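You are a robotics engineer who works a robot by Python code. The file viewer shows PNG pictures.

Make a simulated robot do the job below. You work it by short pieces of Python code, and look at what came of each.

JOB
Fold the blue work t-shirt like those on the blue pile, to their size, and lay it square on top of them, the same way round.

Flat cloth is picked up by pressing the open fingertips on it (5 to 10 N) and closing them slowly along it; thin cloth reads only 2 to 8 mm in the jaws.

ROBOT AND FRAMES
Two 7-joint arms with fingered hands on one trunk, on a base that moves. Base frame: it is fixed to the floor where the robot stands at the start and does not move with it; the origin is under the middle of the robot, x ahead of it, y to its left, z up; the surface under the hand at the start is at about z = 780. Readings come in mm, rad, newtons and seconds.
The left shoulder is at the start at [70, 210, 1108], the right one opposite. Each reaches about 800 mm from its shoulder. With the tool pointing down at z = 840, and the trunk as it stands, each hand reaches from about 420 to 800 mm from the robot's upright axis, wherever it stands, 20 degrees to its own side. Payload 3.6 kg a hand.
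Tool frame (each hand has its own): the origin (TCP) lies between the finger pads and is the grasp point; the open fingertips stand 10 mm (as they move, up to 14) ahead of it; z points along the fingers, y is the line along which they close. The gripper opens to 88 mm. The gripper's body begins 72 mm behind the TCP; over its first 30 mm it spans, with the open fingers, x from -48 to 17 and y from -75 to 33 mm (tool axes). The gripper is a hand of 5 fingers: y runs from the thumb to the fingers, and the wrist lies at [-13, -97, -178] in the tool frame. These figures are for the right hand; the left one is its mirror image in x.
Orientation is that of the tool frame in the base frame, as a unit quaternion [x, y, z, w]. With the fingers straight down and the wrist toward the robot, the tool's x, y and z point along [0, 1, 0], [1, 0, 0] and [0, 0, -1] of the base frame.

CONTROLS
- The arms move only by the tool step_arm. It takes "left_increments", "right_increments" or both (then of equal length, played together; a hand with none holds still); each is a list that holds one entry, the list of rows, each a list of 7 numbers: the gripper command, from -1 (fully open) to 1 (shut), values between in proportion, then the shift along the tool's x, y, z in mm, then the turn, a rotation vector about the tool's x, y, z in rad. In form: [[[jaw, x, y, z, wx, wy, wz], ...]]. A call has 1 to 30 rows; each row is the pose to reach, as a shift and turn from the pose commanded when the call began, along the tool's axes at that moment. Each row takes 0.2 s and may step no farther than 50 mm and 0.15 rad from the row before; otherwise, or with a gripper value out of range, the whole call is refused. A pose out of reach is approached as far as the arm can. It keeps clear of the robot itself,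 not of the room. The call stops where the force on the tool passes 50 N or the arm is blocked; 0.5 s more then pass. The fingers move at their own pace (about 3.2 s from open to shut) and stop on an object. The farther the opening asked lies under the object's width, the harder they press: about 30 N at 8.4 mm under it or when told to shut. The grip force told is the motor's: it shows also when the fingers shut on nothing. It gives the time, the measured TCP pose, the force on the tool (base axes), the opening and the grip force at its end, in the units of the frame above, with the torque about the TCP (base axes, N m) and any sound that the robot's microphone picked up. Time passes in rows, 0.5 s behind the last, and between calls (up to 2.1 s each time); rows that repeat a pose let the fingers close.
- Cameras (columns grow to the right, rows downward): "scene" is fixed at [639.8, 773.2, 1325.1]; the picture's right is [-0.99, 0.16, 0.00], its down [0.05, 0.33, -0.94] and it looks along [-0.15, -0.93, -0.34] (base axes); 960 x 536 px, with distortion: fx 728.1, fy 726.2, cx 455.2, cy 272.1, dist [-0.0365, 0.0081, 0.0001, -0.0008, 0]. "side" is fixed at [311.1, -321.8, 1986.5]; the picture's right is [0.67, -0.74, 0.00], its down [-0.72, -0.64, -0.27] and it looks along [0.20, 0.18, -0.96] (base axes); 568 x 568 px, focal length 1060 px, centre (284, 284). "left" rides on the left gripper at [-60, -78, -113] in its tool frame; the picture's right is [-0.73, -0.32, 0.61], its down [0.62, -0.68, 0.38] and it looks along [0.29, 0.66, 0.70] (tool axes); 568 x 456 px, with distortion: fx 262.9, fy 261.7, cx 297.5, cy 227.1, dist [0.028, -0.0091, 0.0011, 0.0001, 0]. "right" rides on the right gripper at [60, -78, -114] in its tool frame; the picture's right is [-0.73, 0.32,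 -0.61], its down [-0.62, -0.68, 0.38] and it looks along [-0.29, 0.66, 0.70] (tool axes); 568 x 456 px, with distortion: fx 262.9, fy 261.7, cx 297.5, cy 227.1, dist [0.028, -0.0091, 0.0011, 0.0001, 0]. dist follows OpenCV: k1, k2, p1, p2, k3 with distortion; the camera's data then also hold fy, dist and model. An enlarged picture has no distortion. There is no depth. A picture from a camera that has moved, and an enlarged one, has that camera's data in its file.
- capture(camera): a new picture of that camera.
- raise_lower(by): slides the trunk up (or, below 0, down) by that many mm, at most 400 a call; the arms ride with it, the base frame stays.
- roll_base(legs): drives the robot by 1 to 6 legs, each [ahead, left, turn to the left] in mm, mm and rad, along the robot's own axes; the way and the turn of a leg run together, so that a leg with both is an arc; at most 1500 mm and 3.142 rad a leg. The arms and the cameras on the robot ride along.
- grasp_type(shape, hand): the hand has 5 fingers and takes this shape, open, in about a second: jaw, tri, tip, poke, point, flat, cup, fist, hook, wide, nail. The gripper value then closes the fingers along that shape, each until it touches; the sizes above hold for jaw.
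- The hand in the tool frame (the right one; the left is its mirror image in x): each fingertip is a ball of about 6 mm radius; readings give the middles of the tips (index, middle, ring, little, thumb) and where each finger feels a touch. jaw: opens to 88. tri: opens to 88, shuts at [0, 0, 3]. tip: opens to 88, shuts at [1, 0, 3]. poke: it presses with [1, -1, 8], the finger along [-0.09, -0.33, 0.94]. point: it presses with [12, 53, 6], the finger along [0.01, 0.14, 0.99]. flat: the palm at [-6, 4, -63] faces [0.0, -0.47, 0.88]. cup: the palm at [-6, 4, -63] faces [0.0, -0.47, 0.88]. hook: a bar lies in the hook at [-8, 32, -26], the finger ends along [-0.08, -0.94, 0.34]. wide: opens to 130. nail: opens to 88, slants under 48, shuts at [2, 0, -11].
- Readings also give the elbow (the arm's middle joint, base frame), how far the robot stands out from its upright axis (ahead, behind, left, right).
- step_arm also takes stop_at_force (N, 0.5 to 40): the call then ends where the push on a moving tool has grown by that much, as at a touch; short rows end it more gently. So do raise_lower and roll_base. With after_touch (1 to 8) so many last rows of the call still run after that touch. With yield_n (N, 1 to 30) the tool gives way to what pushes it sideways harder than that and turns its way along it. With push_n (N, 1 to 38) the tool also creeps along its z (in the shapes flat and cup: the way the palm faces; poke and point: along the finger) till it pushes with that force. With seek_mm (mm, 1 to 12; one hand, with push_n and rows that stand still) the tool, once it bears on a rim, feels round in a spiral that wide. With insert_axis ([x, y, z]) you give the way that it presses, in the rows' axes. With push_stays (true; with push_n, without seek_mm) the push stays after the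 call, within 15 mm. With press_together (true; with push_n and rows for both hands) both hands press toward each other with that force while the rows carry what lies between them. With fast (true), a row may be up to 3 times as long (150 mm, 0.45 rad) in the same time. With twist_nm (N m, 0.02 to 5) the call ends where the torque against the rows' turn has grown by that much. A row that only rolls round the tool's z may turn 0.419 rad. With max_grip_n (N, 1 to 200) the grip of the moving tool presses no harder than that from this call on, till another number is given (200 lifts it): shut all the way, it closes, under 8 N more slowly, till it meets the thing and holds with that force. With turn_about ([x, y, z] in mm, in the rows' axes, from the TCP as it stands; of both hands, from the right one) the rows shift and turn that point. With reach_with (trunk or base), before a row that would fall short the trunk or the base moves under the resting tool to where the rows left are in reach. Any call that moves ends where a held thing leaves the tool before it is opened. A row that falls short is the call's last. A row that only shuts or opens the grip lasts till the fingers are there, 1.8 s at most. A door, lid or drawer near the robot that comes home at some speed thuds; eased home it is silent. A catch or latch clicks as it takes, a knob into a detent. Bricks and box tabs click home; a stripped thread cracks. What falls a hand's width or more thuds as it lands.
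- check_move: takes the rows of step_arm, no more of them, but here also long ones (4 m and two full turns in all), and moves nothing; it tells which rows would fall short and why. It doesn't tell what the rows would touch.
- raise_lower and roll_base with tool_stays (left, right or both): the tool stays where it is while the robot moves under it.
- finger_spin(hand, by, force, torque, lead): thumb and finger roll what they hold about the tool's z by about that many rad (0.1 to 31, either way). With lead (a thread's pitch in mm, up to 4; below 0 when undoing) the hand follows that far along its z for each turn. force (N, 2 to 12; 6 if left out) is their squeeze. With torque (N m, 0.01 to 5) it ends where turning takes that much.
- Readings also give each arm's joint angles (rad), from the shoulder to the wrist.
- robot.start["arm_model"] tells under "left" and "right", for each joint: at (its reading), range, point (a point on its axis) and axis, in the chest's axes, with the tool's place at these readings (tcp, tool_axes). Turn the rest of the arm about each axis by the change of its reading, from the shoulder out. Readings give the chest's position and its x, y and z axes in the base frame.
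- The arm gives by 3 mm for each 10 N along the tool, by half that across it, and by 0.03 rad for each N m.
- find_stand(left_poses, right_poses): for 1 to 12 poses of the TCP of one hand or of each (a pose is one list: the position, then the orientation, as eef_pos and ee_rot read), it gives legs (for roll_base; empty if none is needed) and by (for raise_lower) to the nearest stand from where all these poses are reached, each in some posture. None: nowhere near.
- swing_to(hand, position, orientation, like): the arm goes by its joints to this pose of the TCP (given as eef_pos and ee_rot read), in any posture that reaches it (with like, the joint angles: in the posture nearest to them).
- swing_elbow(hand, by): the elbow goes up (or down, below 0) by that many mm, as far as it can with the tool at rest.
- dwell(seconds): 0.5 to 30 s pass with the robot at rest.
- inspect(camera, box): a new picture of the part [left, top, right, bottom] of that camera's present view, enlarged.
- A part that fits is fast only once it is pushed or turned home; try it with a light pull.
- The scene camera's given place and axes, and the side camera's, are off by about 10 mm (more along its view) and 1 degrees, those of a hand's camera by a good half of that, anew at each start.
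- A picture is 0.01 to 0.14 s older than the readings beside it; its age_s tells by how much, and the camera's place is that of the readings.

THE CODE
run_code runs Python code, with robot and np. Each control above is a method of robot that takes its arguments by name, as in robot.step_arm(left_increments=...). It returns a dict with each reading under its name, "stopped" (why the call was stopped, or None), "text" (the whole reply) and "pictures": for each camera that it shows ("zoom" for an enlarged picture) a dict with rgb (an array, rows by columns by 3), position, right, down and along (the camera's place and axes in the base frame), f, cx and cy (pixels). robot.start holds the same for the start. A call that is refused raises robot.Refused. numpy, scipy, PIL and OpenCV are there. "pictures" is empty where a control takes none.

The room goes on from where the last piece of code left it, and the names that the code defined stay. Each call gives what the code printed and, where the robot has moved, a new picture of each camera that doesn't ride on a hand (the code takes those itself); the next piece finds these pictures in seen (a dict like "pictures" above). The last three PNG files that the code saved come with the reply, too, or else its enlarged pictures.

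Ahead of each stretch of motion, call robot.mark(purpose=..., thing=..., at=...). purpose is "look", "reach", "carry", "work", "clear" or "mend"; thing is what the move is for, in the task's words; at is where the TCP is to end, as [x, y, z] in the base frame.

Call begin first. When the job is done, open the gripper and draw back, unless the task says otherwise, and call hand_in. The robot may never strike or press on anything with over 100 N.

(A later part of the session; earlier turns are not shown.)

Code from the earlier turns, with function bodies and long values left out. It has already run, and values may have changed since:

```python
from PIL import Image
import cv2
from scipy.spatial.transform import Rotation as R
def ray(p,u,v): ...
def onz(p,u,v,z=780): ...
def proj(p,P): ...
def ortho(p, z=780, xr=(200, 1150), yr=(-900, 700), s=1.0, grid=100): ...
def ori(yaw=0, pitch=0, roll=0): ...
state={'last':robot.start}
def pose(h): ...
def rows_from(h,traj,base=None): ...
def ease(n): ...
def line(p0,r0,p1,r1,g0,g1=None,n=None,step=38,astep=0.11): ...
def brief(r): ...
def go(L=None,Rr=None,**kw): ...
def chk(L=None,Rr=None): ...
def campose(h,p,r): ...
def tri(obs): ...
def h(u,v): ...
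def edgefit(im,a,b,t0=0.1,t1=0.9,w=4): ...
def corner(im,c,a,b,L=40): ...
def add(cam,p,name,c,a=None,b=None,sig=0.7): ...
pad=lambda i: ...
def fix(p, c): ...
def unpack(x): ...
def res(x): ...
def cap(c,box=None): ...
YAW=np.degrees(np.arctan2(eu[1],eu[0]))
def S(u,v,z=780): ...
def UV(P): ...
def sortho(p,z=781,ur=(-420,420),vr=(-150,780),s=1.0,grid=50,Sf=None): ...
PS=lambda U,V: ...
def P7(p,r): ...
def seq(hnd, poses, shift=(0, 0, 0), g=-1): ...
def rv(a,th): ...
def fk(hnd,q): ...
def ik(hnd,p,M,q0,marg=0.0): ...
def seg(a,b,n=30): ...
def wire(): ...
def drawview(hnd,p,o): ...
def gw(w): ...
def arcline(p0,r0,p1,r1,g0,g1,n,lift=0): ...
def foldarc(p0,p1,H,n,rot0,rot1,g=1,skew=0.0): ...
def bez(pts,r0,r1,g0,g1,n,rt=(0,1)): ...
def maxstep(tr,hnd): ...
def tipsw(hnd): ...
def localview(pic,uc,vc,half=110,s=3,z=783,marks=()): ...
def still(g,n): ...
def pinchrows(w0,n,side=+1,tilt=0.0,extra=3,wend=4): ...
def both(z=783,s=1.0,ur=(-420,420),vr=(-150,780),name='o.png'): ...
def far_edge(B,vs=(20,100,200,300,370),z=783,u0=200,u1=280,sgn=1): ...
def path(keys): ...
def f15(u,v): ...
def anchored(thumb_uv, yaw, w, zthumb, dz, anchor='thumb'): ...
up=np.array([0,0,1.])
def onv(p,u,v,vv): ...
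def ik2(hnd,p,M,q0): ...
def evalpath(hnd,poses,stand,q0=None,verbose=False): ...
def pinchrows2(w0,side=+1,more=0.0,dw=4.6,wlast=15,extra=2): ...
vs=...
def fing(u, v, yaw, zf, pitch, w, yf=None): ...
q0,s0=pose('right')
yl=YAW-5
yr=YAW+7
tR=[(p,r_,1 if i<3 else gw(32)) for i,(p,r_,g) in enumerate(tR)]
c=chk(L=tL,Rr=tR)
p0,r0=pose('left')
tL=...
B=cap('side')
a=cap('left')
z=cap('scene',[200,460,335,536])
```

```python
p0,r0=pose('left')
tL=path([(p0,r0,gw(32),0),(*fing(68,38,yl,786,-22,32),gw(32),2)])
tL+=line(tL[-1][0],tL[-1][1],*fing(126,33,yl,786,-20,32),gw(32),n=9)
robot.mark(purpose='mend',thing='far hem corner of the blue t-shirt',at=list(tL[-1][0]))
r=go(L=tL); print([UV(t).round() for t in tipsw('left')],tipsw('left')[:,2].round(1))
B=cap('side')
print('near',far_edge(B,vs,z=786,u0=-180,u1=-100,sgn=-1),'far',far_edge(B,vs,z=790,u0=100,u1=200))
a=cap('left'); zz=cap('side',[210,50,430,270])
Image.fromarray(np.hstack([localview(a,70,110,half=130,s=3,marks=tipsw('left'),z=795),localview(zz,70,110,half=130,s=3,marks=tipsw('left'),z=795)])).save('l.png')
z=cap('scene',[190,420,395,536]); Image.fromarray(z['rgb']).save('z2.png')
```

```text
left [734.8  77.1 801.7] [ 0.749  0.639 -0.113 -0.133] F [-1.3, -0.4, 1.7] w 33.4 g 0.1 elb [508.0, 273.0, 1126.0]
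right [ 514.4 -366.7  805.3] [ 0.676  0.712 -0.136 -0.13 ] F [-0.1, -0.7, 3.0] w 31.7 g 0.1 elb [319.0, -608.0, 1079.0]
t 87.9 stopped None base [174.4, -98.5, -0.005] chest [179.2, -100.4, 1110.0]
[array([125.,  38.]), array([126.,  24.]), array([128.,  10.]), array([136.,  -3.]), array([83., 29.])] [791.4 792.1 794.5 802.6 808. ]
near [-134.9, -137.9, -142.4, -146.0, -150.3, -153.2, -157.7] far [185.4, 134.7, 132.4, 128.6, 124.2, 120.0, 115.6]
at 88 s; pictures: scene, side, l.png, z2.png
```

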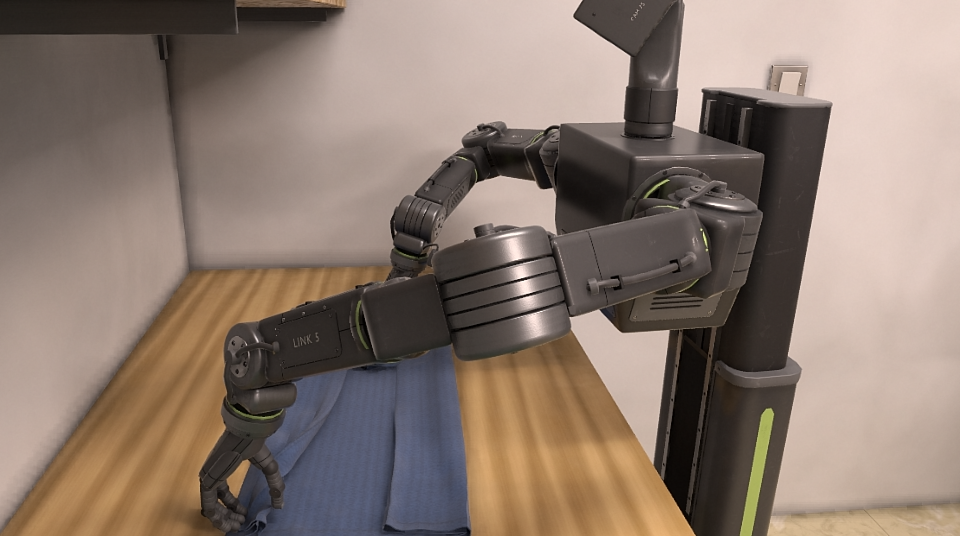

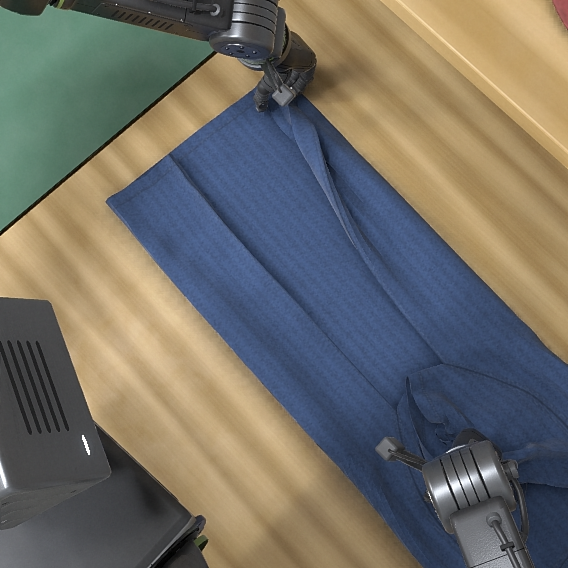

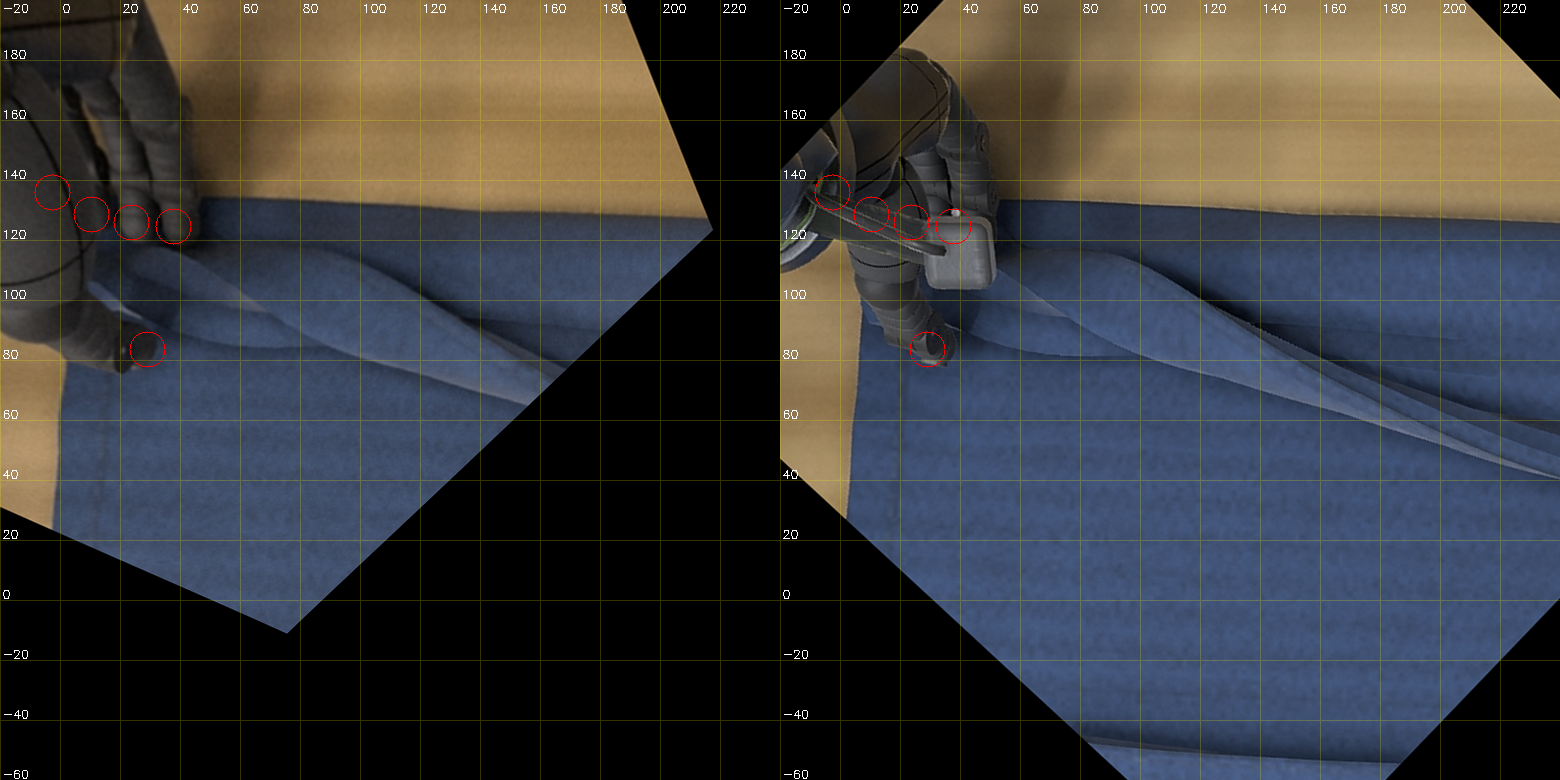

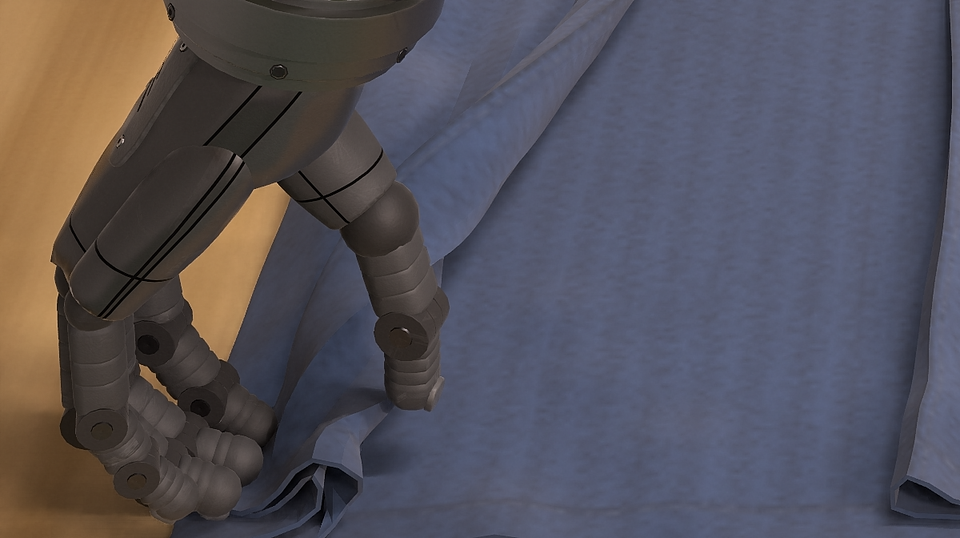

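```python
p0,r0=pose('left')
anc=(125,100); ya=YAW-3
k0=anchored(anc,ya,14,782.3,5,anchor='fingers')
tL=bez([p0,p0+up*45,k0[0]+up*45,k0[0]+up*12],r0,k0[1],gw(32),gw(14),7)+line(k0[0]+up*12,k0[1],*k0,gw(14),n=3)
tL=[(p,r_,gw(32) if i<2 else gw(14)) for i,(p,r_,g) in enumerate(tL)]
print([round(t[0][2]) for t in tL])
robot.mark(purpose='work',thing='smooth the far flap of the blue t-shirt',at=list(k0[0]))
r=go(L=tL); print([UV(t).round() for t in tipsw('left')],tipsw('left')[:,2].round(1)); print([l for l in r['text'].split('\n') if 'torque' in l])
a=cap('left',[200,120,460,380]); z=cap('scene',[190,420,395,536])
Image.fromarray(a['rgb']).resize((1136,906),Image.LANCZOS).save('l.png'); Image.fromarray(z['rgb']).save('z2.png')
```

```text
[814, 825, 832, 832, 825, 815, 806, 802, 797, 794]
left [737.6   8.4 794.4] [ 0.744  0.662 -0.064 -0.071] F [-0.2, 0.5, 1.6] w 12.1 g 1.8 elb [525.0, 241.0, 1122.0]
right [ 514.5 -366.9  805.3] [ 0.676  0.712 -0.136 -0.13 ] F [-0.1, -0.7, 2.5] w 31.7 g 0.1 elb [319.0, -608.0, 1077.0]
t 90.6 stopped None base [174.4, -98.5, -0.005] chest [179.4, -100.6, 1108.2]
[array([123., 105.]), array([126.,  91.]), array([123.,  77.]), array([126.,  64.]), array([104., 100.])] [790.8 788.7 791.9 803.2 795.5]
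['left_ft_torque: [0.0, -0.05, -0.01]', 'right_ft_torque: [0.04, -0.05, -0.03]']
at 91 s; pictures: scene, side, l.png, z2.png
```

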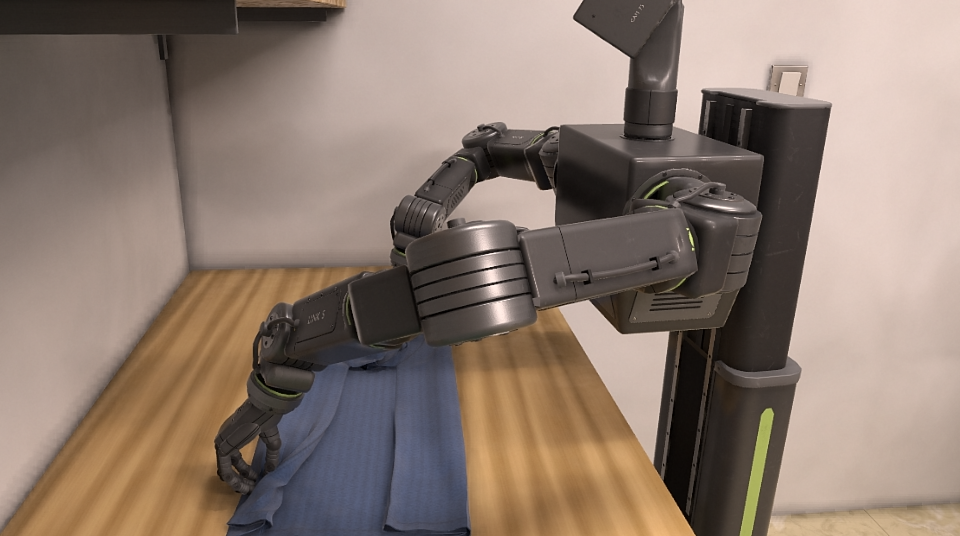

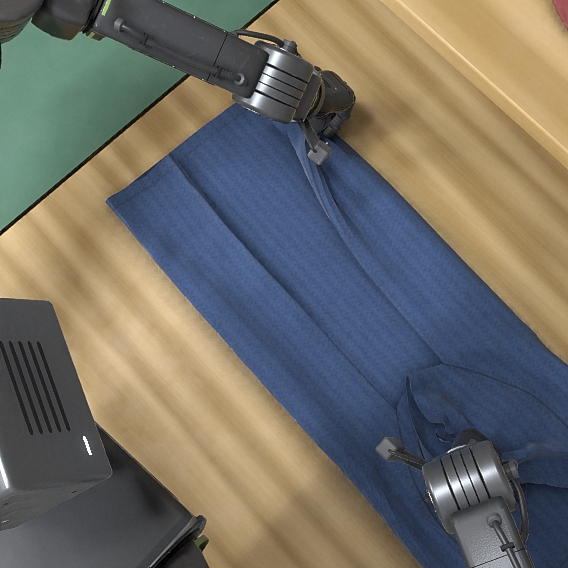

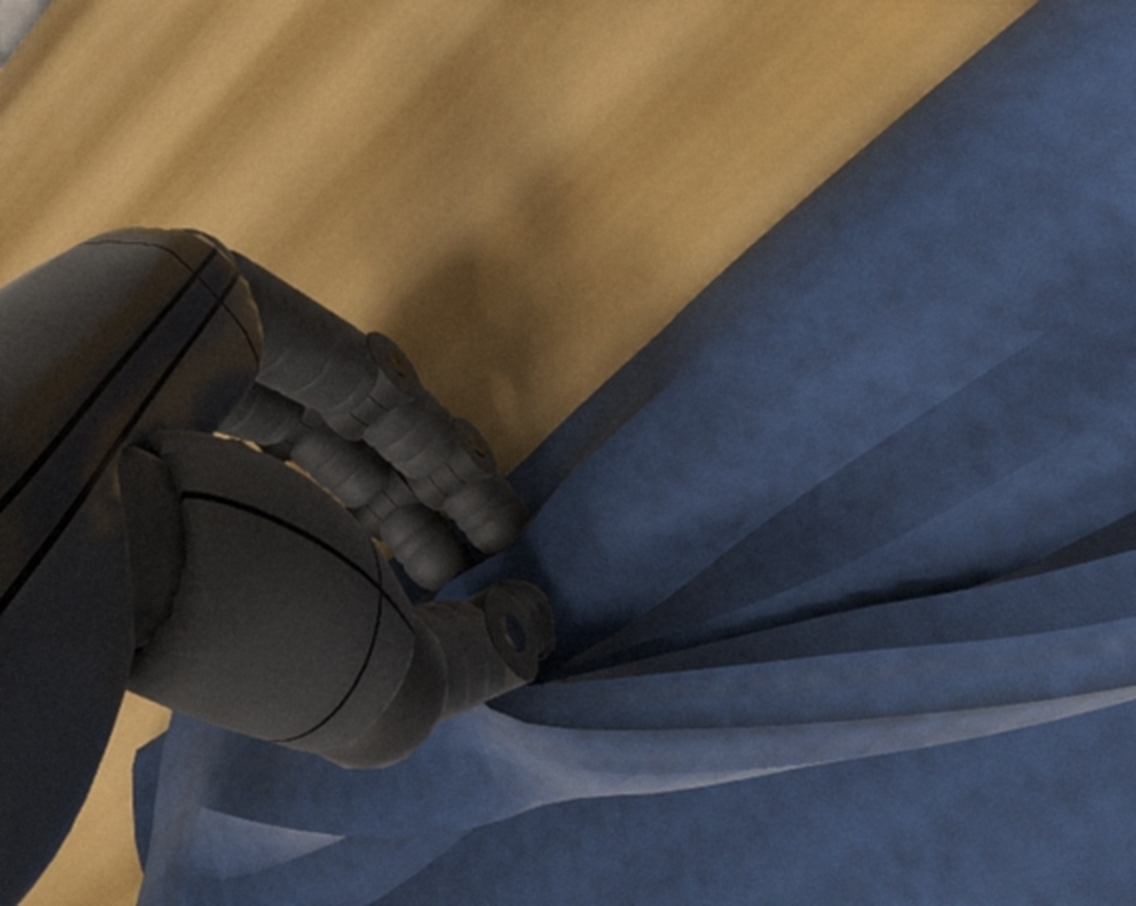

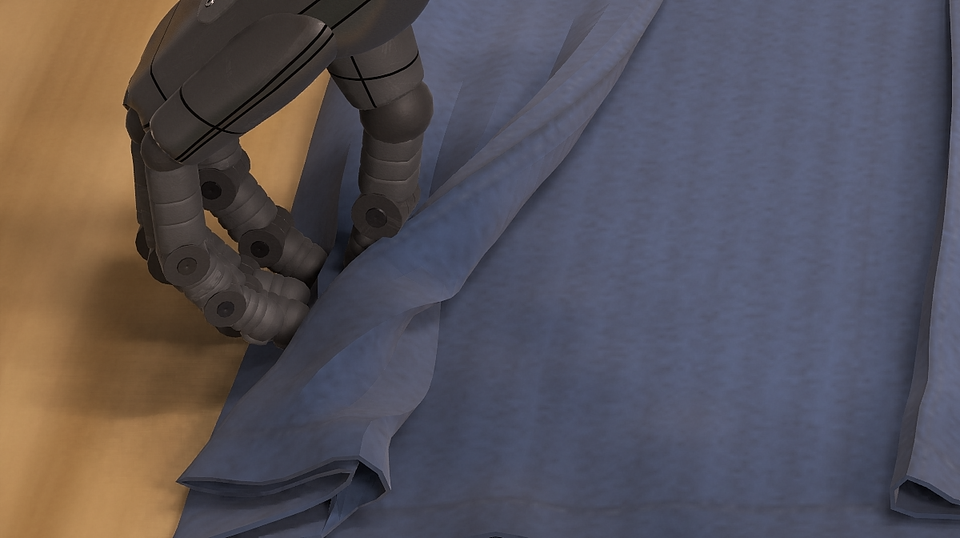

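```python
ws=np.linspace(14,76,14)[1:]
sL=[(*anchored(anc,ya,14,781.0,6,anchor='fingers'),gw(14))]+[(*anchored(anc,ya,w,781.0,6.5-2*(w-14)/62,anchor='fingers'),gw(w)) for w in ws]
r=go(L=sL); print([UV(t).round() for t in tipsw('left')],tipsw('left')[:,2].round(1)); print([l for l in r['text'].split('\n') if 'torque' in l])
a=cap('left'); zz=cap('side',[210,50,430,270]); B=cap('side')
print('near',far_edge(B,vs,z=786,u0=-180,u1=-100,sgn=-1),'far',far_edge(B,vs,z=790,u0=100,u1=200))
Image.fromarray(np.hstack([localview(a,70,110,half=130,s=3,marks=tipsw('left'),z=792),localview(zz,70,110,half=130,s=3,marks=tipsw('left'),z=792)])).save('l.png')
z=cap('scene',[190,420,395,536]); Image.fromarray(z['rgb']).save('z2.png')
```

```text
left [705.1  13.  792.3] [ 0.749  0.662 -0.018 -0.021] F [0.2, -0.1, 0.7] w 75.5 g 0.0 elb [511.0, 269.0, 1119.0]
right [ 514.6 -366.8  805.2] [ 0.676  0.712 -0.136 -0.13 ] F [-0.2, -0.6, 2.5] w 31.7 g 0.1 elb [319.0, -608.0, 1078.0]
t 94.1 stopped None base [174.4, -98.5, -0.005] chest [179.3, -100.5, 1108.9]
[array([125., 105.]), array([125.,  91.]), array([126.,  76.]), array([125.,  66.]), array([34., 95.])] [786.9 786.9 790.6 803.  792.8]
['left_ft_torque: [0.03, 0.03, 0.0]', 'right_ft_torque: [0.02, -0.05, -0.02]']
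near [-137.6, -139.9, -144.3, -147.8, -151.8, -154.2, -158.5] far [107.1, 145.2, 125.0, 101.9, 112.3, 116.1, 115.1]
at 95 s; pictures: scene, side, l.png, z2.png
```

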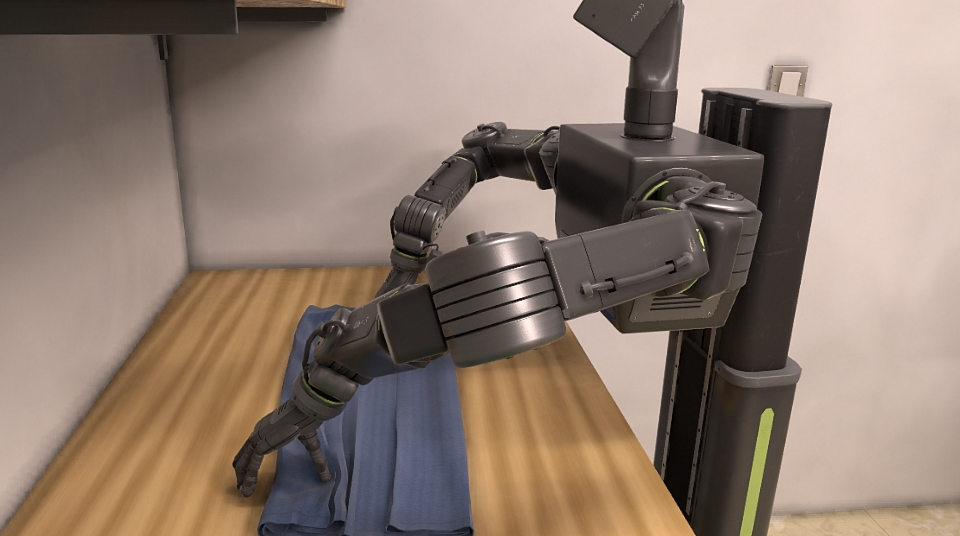

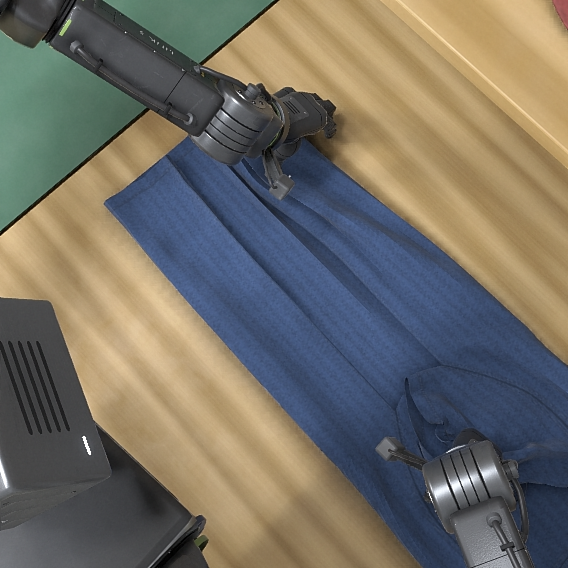

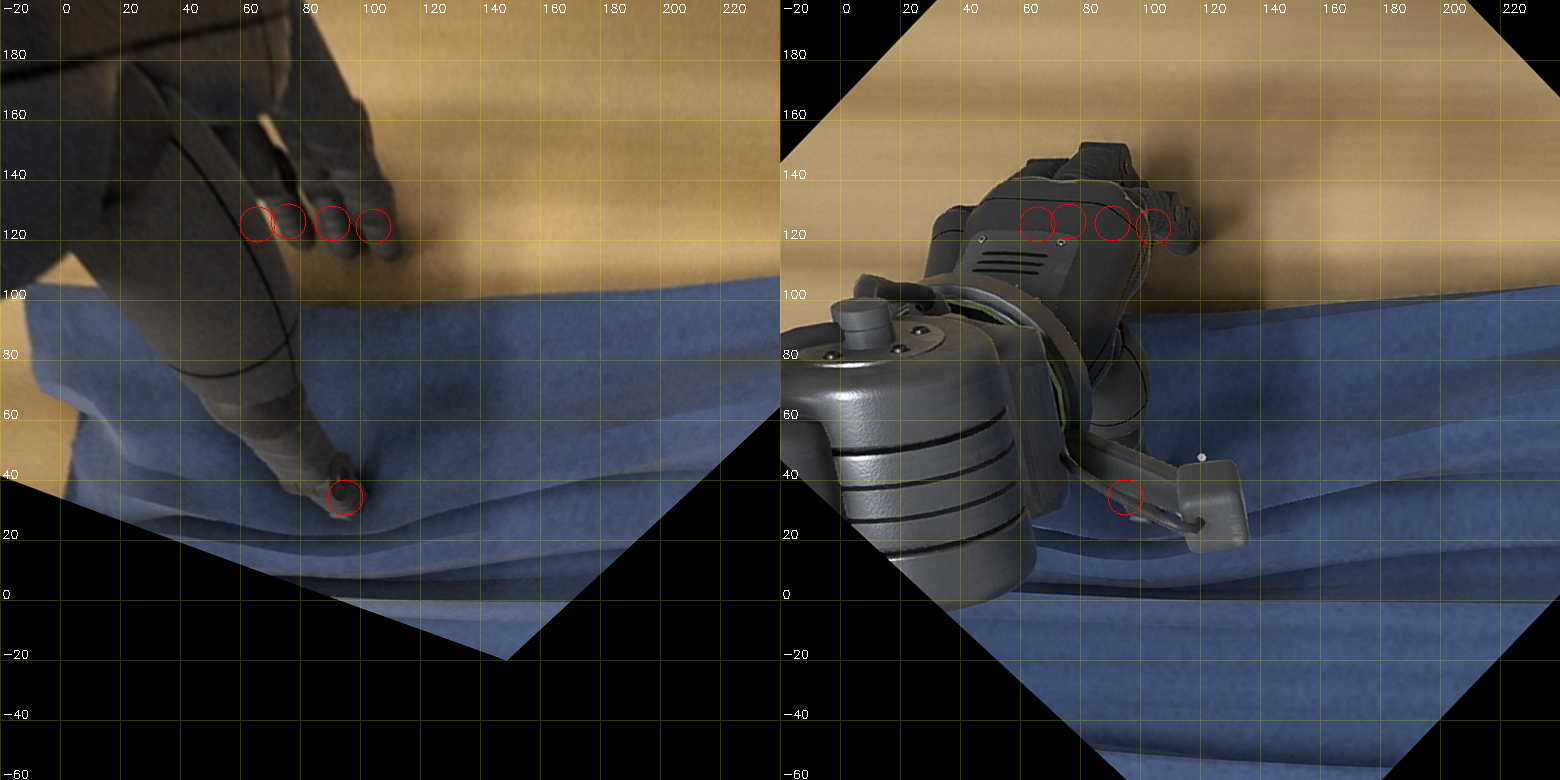

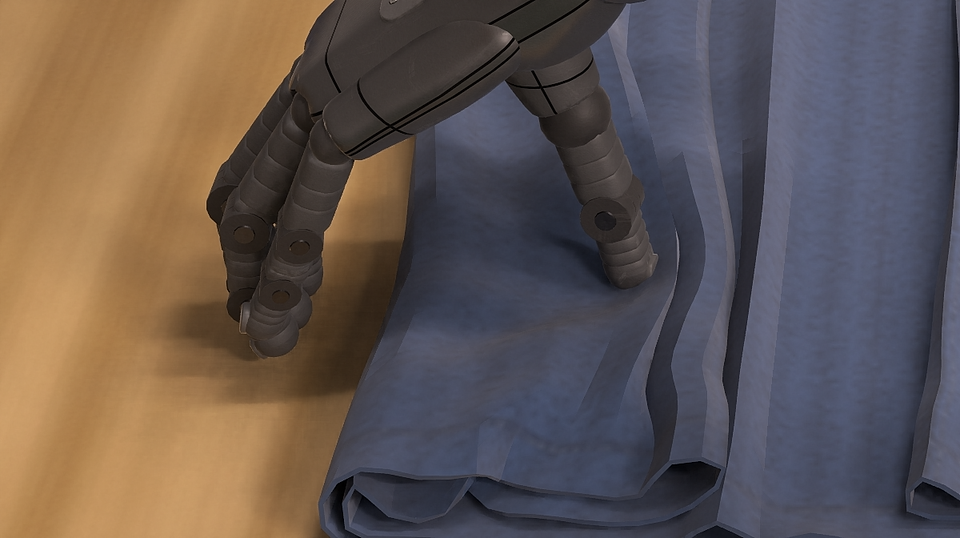

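```python
p0,r0=pose('left')
k0=anchored((34,95),ya,76,783.0,6); k1=anchored((71,97),ya,76,783.0,6)
tL=path([(p0,r0,gw(76),0),(*k0,gw(76),2)])+line(*k0,*k1,gw(76),n=7)
robot.mark(purpose='mend',thing='far crease of the blue t-shirt',at=list(k1[0]))
r=go(L=tL); print([UV(t).round() for t in tipsw('left')],tipsw('left')[:,2].round(1))
a=cap('left'); zz=cap('side',[210,50,430,270]); B=cap('side')
print('near',far_edge(B,vs,z=786,u0=-180,u1=-100,sgn=-1),'far',far_edge(B,vs,z=790,u0=100,u1=200))
Image.fromarray(np.hstack([localview(a,70,110,half=130,s=3,marks=tipsw('left'),z=792),localview(zz,70,110,half=130,s=3,marks=tipsw('left'),z=792)])).save('l.png')
z=cap('scene',[190,420,395,536]); Image.fromarray(z['rgb']).save('z2.png')
```

```text
left [737.9   8.7 794.3] [0.749 0.662 0.021 0.024] F [-1.6, -0.5, 2.5] w 75.0 g 0.1 elb [515.0, 262.0, 1111.0]
right [ 514.3 -366.8  805.3] [ 0.676  0.712 -0.136 -0.13 ] F [-0.2, -0.6, 2.4] w 31.9 g 0.2 elb [319.0, -608.0, 1078.0]
t 97.1 stopped None base [174.4, -98.5, -0.005] chest [178.8, -100.5, 1108.7]
[array([158., 107.]), array([159.,  93.]), array([159.,  78.]), array([158.,  66.]), array([69., 97.])] [794.1 794.1 797.8 810.  789.4]
near [-129.8, -133.9, -139.9, -145.3, -150.5, -153.6, -158.5] far [126.0, 177.6, 121.9, 118.5, 120.3, 117.6, 115.0]
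at 97 s; pictures: scene, side, l.png, z2.png
```

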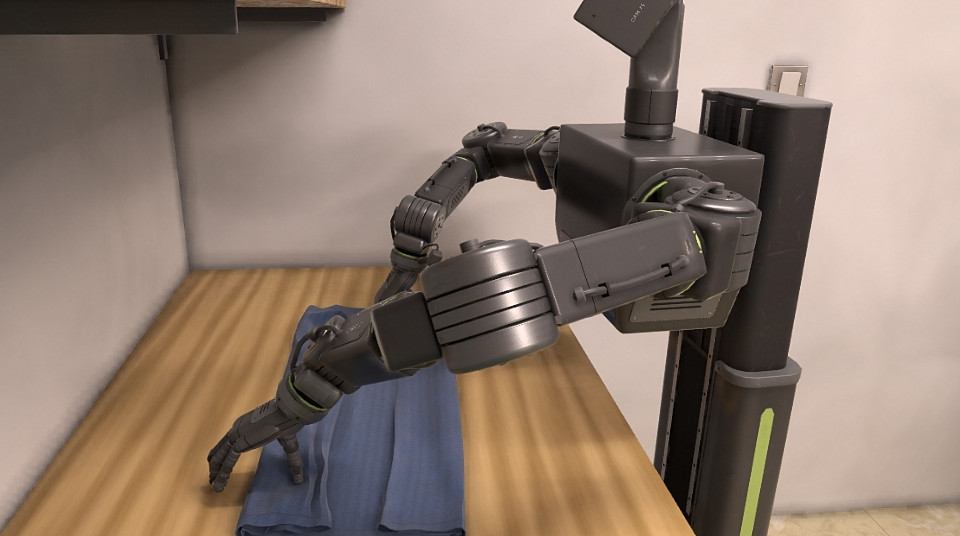

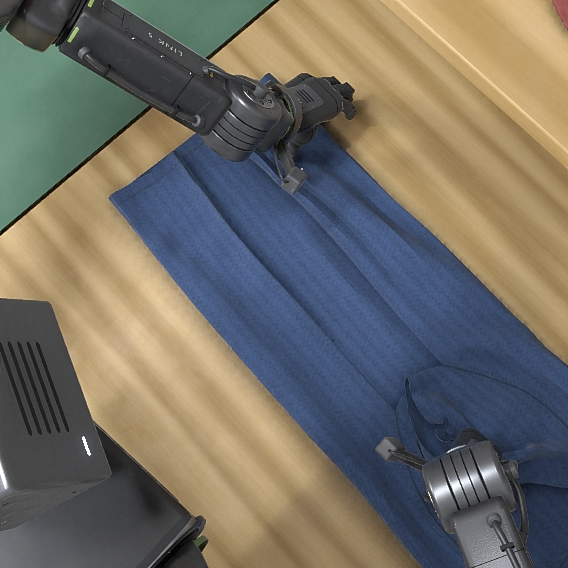

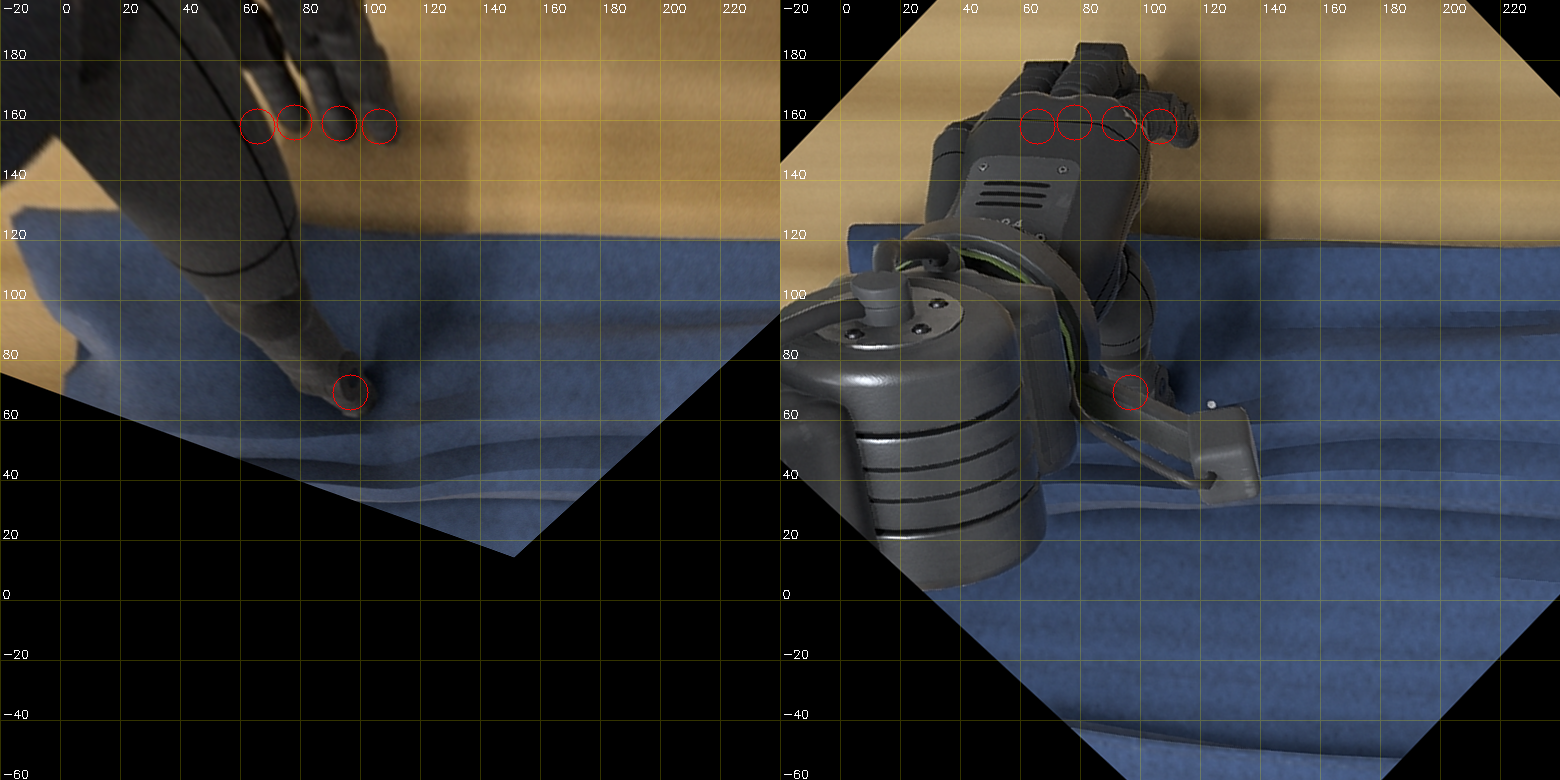

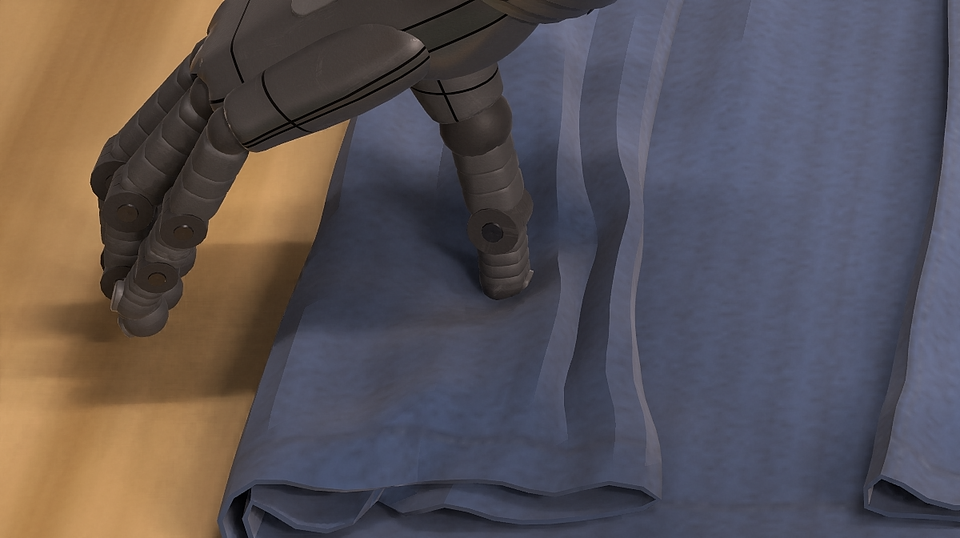

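```python
SY=YAW-2.3   # yaw of the strip's cross direction
def cs(v): return -4-0.041*v
def T(a,v,z): return S(cs(v)+a,v,z)
yL=SY-90; yR=SY+90
startL=[(T(98,650,850),ori(yL)),(T(98,650,792),ori(yL)),(T(98,560,900),ori(yL)),(T(98,400,940),ori(yL))]
startR=[(T(-98,650,850),ori(yR)),(T(-98,650,792),ori(yR)),(T(-98,560,900),ori(yR)),(T(-98,400,940),ori(yR))]
endL=[(T(98,300,940),ori(yL)),(T(98,150,900),ori(yL)),(T(98,60,810),ori(yL)),(T(98,-30,810),ori(yL,-15)),(T(98,60,800),ori(yL)),(T(98,200,1120),ori(yL))]
endR=[(T(-98,300,940),ori(yR)),(T(-98,150,900),ori(yR)),(T(-98,60,810),ori(yR)),(T(-98,-30,810),ori(yR,15)),(T(-98,60,800),ori(yR)),(T(-98,200,1120),ori(yR))]
for st in [(175,-100,0,1108),(175,-100,-30,1108),(175,-150,-30,1108),(170,-200,-30,1108),(180,-200,-20,1108),(150,-200,-40,1108),(180,-260,-20,1108)]:
    print(st,evalpath('left',startL,st),'|',evalpath('right',startR,st))
print()
for st in [(175,-100,0,1108),(175,-80,0,1108),(175,-100,10,1108),(175,-100,-10,1108),(175,-100,-30,1108),(175,-150,0,1108)]:
    print(st,evalpath('left',endL,st),'|',evalpath('right',endR,st))
evalpath('right',startR,(175,-150,-30,1108),verbose=True);evalpath('left',startL,(175,-150,-30,1108),verbose=True)
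evalpath('right',endR,(175,-100,0,1108),verbose=True);evalpath('left',endL,(175,-100,0,1108),verbose=True)
```

```text
(175, -100, 0, 1108) X175j2 X182j2 X82j2 0.30j2 | 0.25j6 0.39j6 0.30j4 0.05j4
(175, -100, -30, 1108) 0.11j2 X13j2 0.49j6 0.47j6 | 0.17j6 0.26j6 0.28j6 0.45j6
(175, -150, -30, 1108) 0.46j2 0.41j2 0.50j6 0.46j6 | 0.23j6 0.33j6 0.35j6 0.45j4
(170, -200, -30, 1108) 0.54j6 0.60j6 0.50j6 0.43j6 | 0.29j6 0.38j6 0.40j6 0.48j4
(180, -200, -20, 1108) 0.36j2 0.32j2 0.49j6 0.44j6 | 0.31j6 0.42j6 0.30j4 0.29j4
(150, -200, -40, 1108) 0.58j6 0.64j6 0.50j6 0.41j6 | 0.25j6 0.34j6 0.37j6 0.47j6
(180, -260, -20, 1108) 0.53j6 0.57j2 0.49j6 0.41j6 | 0.34j4 0.42j4 0.24j4 0.35j4

(175, -100, 0, 1108) 0.33j6 0.33j6 0.33j6 0.28j6 0.35j6 0.10j6 | 0.06j4 0.34j4 0.55j2 0.40j2 0.52j6 0.34j6
(175, -80, 0, 1108) 0.33j6 0.34j6 0.35j6 0.29j6 0.36j6 0.11j6 | 0.06j4 0.30j4 0.55j6 0.47j2 0.52j6 0.33j6
(175, -100, 10, 1108) 0.27j6 0.28j6 0.26j6 0.23j6 0.27j6 0.02j6 | X22j4 0.20j4 0.54j4 0.60j2 0.51j6 0.31j4
(175, -100, -10, 1108) 0.38j6 0.37j6 0.38j6 0.29j6 0.40j6 0.15j6 | 0.21j4 0.49j4 0.35j2 0.20j2 0.36j2 0.34j6
(175, -100, -30, 1108) 0.44j6 0.39j6 0.50j6 0.34j6 0.52j6 0.09j6 | 0.40j6 0.26j2 X4j2 X55j2 X3j2 0.31j6
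(175, -150, 0, 1108) 0.33j6 0.30j6 0.29j6 0.24j6 0.30j6 0.08j6 | 0.11j4 0.46j4 0.39j2 0.23j2 0.39j2 0.36j6
   right [ 458. -524.  850.] [ 1.5   0.98 -1.73  1.76  2.14 -1.18 -1.39] 0.1 0.23 elbow [ 178. -669. 1090.]
   right [ 458. -524.  792.] [ 1.4   0.94 -1.78  1.69  2.11 -1.09 -1.48] 0.0 0.33 elbow [ 188. -665. 1068.]
   right [ 468. -434.  900.] [ 1.64  0.87 -1.76  1.96  2.13 -1.07 -1.08] 0.0 0.35 elbow [ 211. -662. 1119.]
   right [ 485. -275.  940.] [ 1.68  0.49 -1.66  2.06  1.96 -0.92 -0.54] 0.0 0.45 elbow [ 315. -609. 1138.]
   left [ 653. -537.  850.] [ 1.37  0.06 -1.48  0.92  1.59 -0.9  -0.38] 0.1 0.46 elbow [ 596. -162. 1050.]
   left [ 653. -537.  792.] [ 1.27  0.01 -1.48  0.81  1.58 -0.83 -0.48] 0.0 0.41 elbow [ 581. -170. 1020.]
   left [ 663. -448.  900.] [ 1.49  0.41 -1.55  1.4   1.63 -0.92 -0.21] 0.0 0.5 elbow [ 640.  -64. 1085.]
   left [ 681. -289.  940.] [ 1.6   0.92 -1.58  1.82  1.78 -0.96 -0.31] 0.0 0.46 elbow [ 634.   90. 1114.]
   right [ 496. -176.  940.] [ 1.52  1.03 -1.48  2.45  1.62 -0.98 -0.05] 0.2 0.06 elbow [ 426. -556. 1103.]
   right [513. -26. 900.] [ 1.52  0.45 -1.63  2.17  1.29 -0.91  0.34] 0.0 0.34 elbow [ 531. -416. 1093.]
   right [523.  63. 810.] [ 1.3   0.15 -1.7   1.83  1.07 -0.86  0.33] 0.0 0.55 elbow [ 538. -325. 1022.]
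   right [533. 153. 810.] [ 1.1  -0.   -1.59  1.61  0.91 -0.68  0.24] 0.0 0.4 elbow [ 516. -280.  969.]
   right [523.  63. 800.] [ 1.23  0.15 -1.66  1.81  1.03 -0.89  0.29] 0.0 0.52 elbow [ 532. -326. 1004.]
   right [ 507.  -76. 1120.] [ 2.07  0.6  -1.44  2.08  2.08 -1.07  0.09] 0.0 0.34 elbow [ 477. -459. 1241.]
   left [ 692. -189.  940.] [ 1.57  0.21 -1.55  1.27  1.97 -1.08 -0.71] 0.1 0.33 elbow [ 549.  147. 1110.]
   left [708. -40. 900.] [ 1.56  0.57 -1.65  1.41  2.11 -1.08 -0.99] 0.0 0.33 elbow [ 517.  252. 1103.]
   left [718.  50. 810.] [ 1.38  0.69 -1.66  1.28  2.13 -1.08 -1.3 ] 0.0 0.33 elbow [ 494.  284. 1058.]
   left [728. 139. 810.] [ 1.55  0.73 -1.88  1.25  2.05 -1.13 -1.31] 0.0 0.28 elbow [ 489.  296. 1093.]
   left [718.  50. 800.] [ 1.37  0.68 -1.67  1.27  2.13 -1.07 -1.32] 0.0 0.35 elbow [ 494.  282. 1054.]
   left [ 703.  -90. 1120.] [ 2.05  0.36 -1.77  1.18  2.49 -1.31 -0.9 ] 0.2 0.1 elbow [ 509.  193. 1241.]
at 97 s; pictures: none, as the robot has not moved
```

```python
def base_now():
    b=state['last']['robot x, y, heading']; return np.array([b[0],b[1],0.]),b[2]
def pre(p,r,stand):
    # where a pose must be now, so that riding to the stand delivers it at (p,r)
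    b,hd=base_now(); D=R.from_euler('z',hd-np.radians(stand[2]))
    return b+D.apply(np.array(p)-np.array([stand[0],stand[1],0])),D*r
def post(p,stand):
    b,hd=base_now(); D=R.from_euler('z',np.radians(stand[2])-hd)
    return np.array([stand[0],stand[1],0])+D.apply(np.array(p)-b)
def leg_to(stand):
    # one arc leg that ends at the stand
    b,hd=base_now(); d=R.from_euler('z',-hd).apply(np.array([stand[0],stand[1],0])-b); th=np.radians(stand[2])-hd
    return d,th
ST1=(175,-180,-28)
pl,ol=pre(T(98,635,858),ori(yL),ST1); pr,or_=pre(T(-98,635,858),ori(yR),ST1); print(pl,pr)
p0,r0=pose('left'); q0,s0=pose('right'); n=18
tL=bez([p0,p0+up*110,pl+up*15,pl],r0,ol,gw(76),gw(54),n,rt=(0.06,1)); tR=bez([q0,q0+up*100,pr+up*15,pr],s0,or_,gw(32),gw(54),n,rt=(0.06,1))
tL=[(p,r_,gw(76) if i<2 else gw(54)) for i,(p,r_,g) in enumerate(tL)]; tR=[(p,r_,gw(32) if i<2 else gw(54)) for i,(p,r_,g) in enumerate(tR)]
print(maxstep(tL,'left'),maxstep(tR,'right'),[round(t[0][2]) for t in tL])
c=chk(L=tL,Rr=tR)
if 'every row' in c['text']:
    robot.mark(purpose='reach',thing='both shoulders of the blue t-shirt',at=list(T(98,640,795)))
    r=go(L=tL,Rr=tR); print(r['left_joint angles'],r['right_joint angles'],'right elbow after roll',post(r['right_elbow'],ST1).round())
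    A,B=both(z=787)
    a=cap('left');b=cap('right')
    Image.fromarray(np.hstack([a['rgb'],b['rgb']])).resize((1704,684),Image.LANCZOS).save('l.png')
```

```text
[ 758.68644203 -178.30273296  858.        ] [ 579.2993879  -257.27288436  858.        ]
(np.float64(19.6), 0.079) (np.float64(13.3), 0.141) [805, 816, 828, 840, 850, 859, 866, 870, 873, 874, 873, 872, 869, 866, 864, 861, 859, 858]
every row is in reach
left fingertips at the last pose, as now bent (base frame): [[771.0, -220.0, 855.0], [784.0, -215.0, 855.0], [797.0, -210.0, 858.0], [809.0, -204.0, 871.0], [743.0, -136.0, 856.0]]
right fingertips at the last pose, as now bent (base frame): [[566.0, -238.0, 855.0], [580.0, -233.0, 855.0], [592.0, -227.0, 858.0], [604.0, -221.0, 868.0], [588.0, -278.0, 855.0]]
left [ 759.7 -178.1  857.6] [0.982 0.187 0.005 0.001] F [0.3, -0.3, 0.6] w 55.2 g 0.1 elb [553.0, 140.0, 1105.0]
right [ 579.5 -257.1  858. ] [-0.188  0.982  0.002 -0.002] F [-1.5, 0.7, 0.4] w 54.3 g 0.1 elb [425.0, -556.0, 1057.0]
t 102.0 stopped None base [174.4, -98.5, -0.005] chest [180.2, -100.9, 1109.5]
[1.581, 0.187, -1.84, 1.201, 1.85, -0.688, -0.295] [1.258, 1.018, -1.419, 1.941, 1.963, -1.216, -1.154] right elbow after roll [ 184. -702. 1057.]
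at 102 s; pictures: scene, side, o.png, l.png
```

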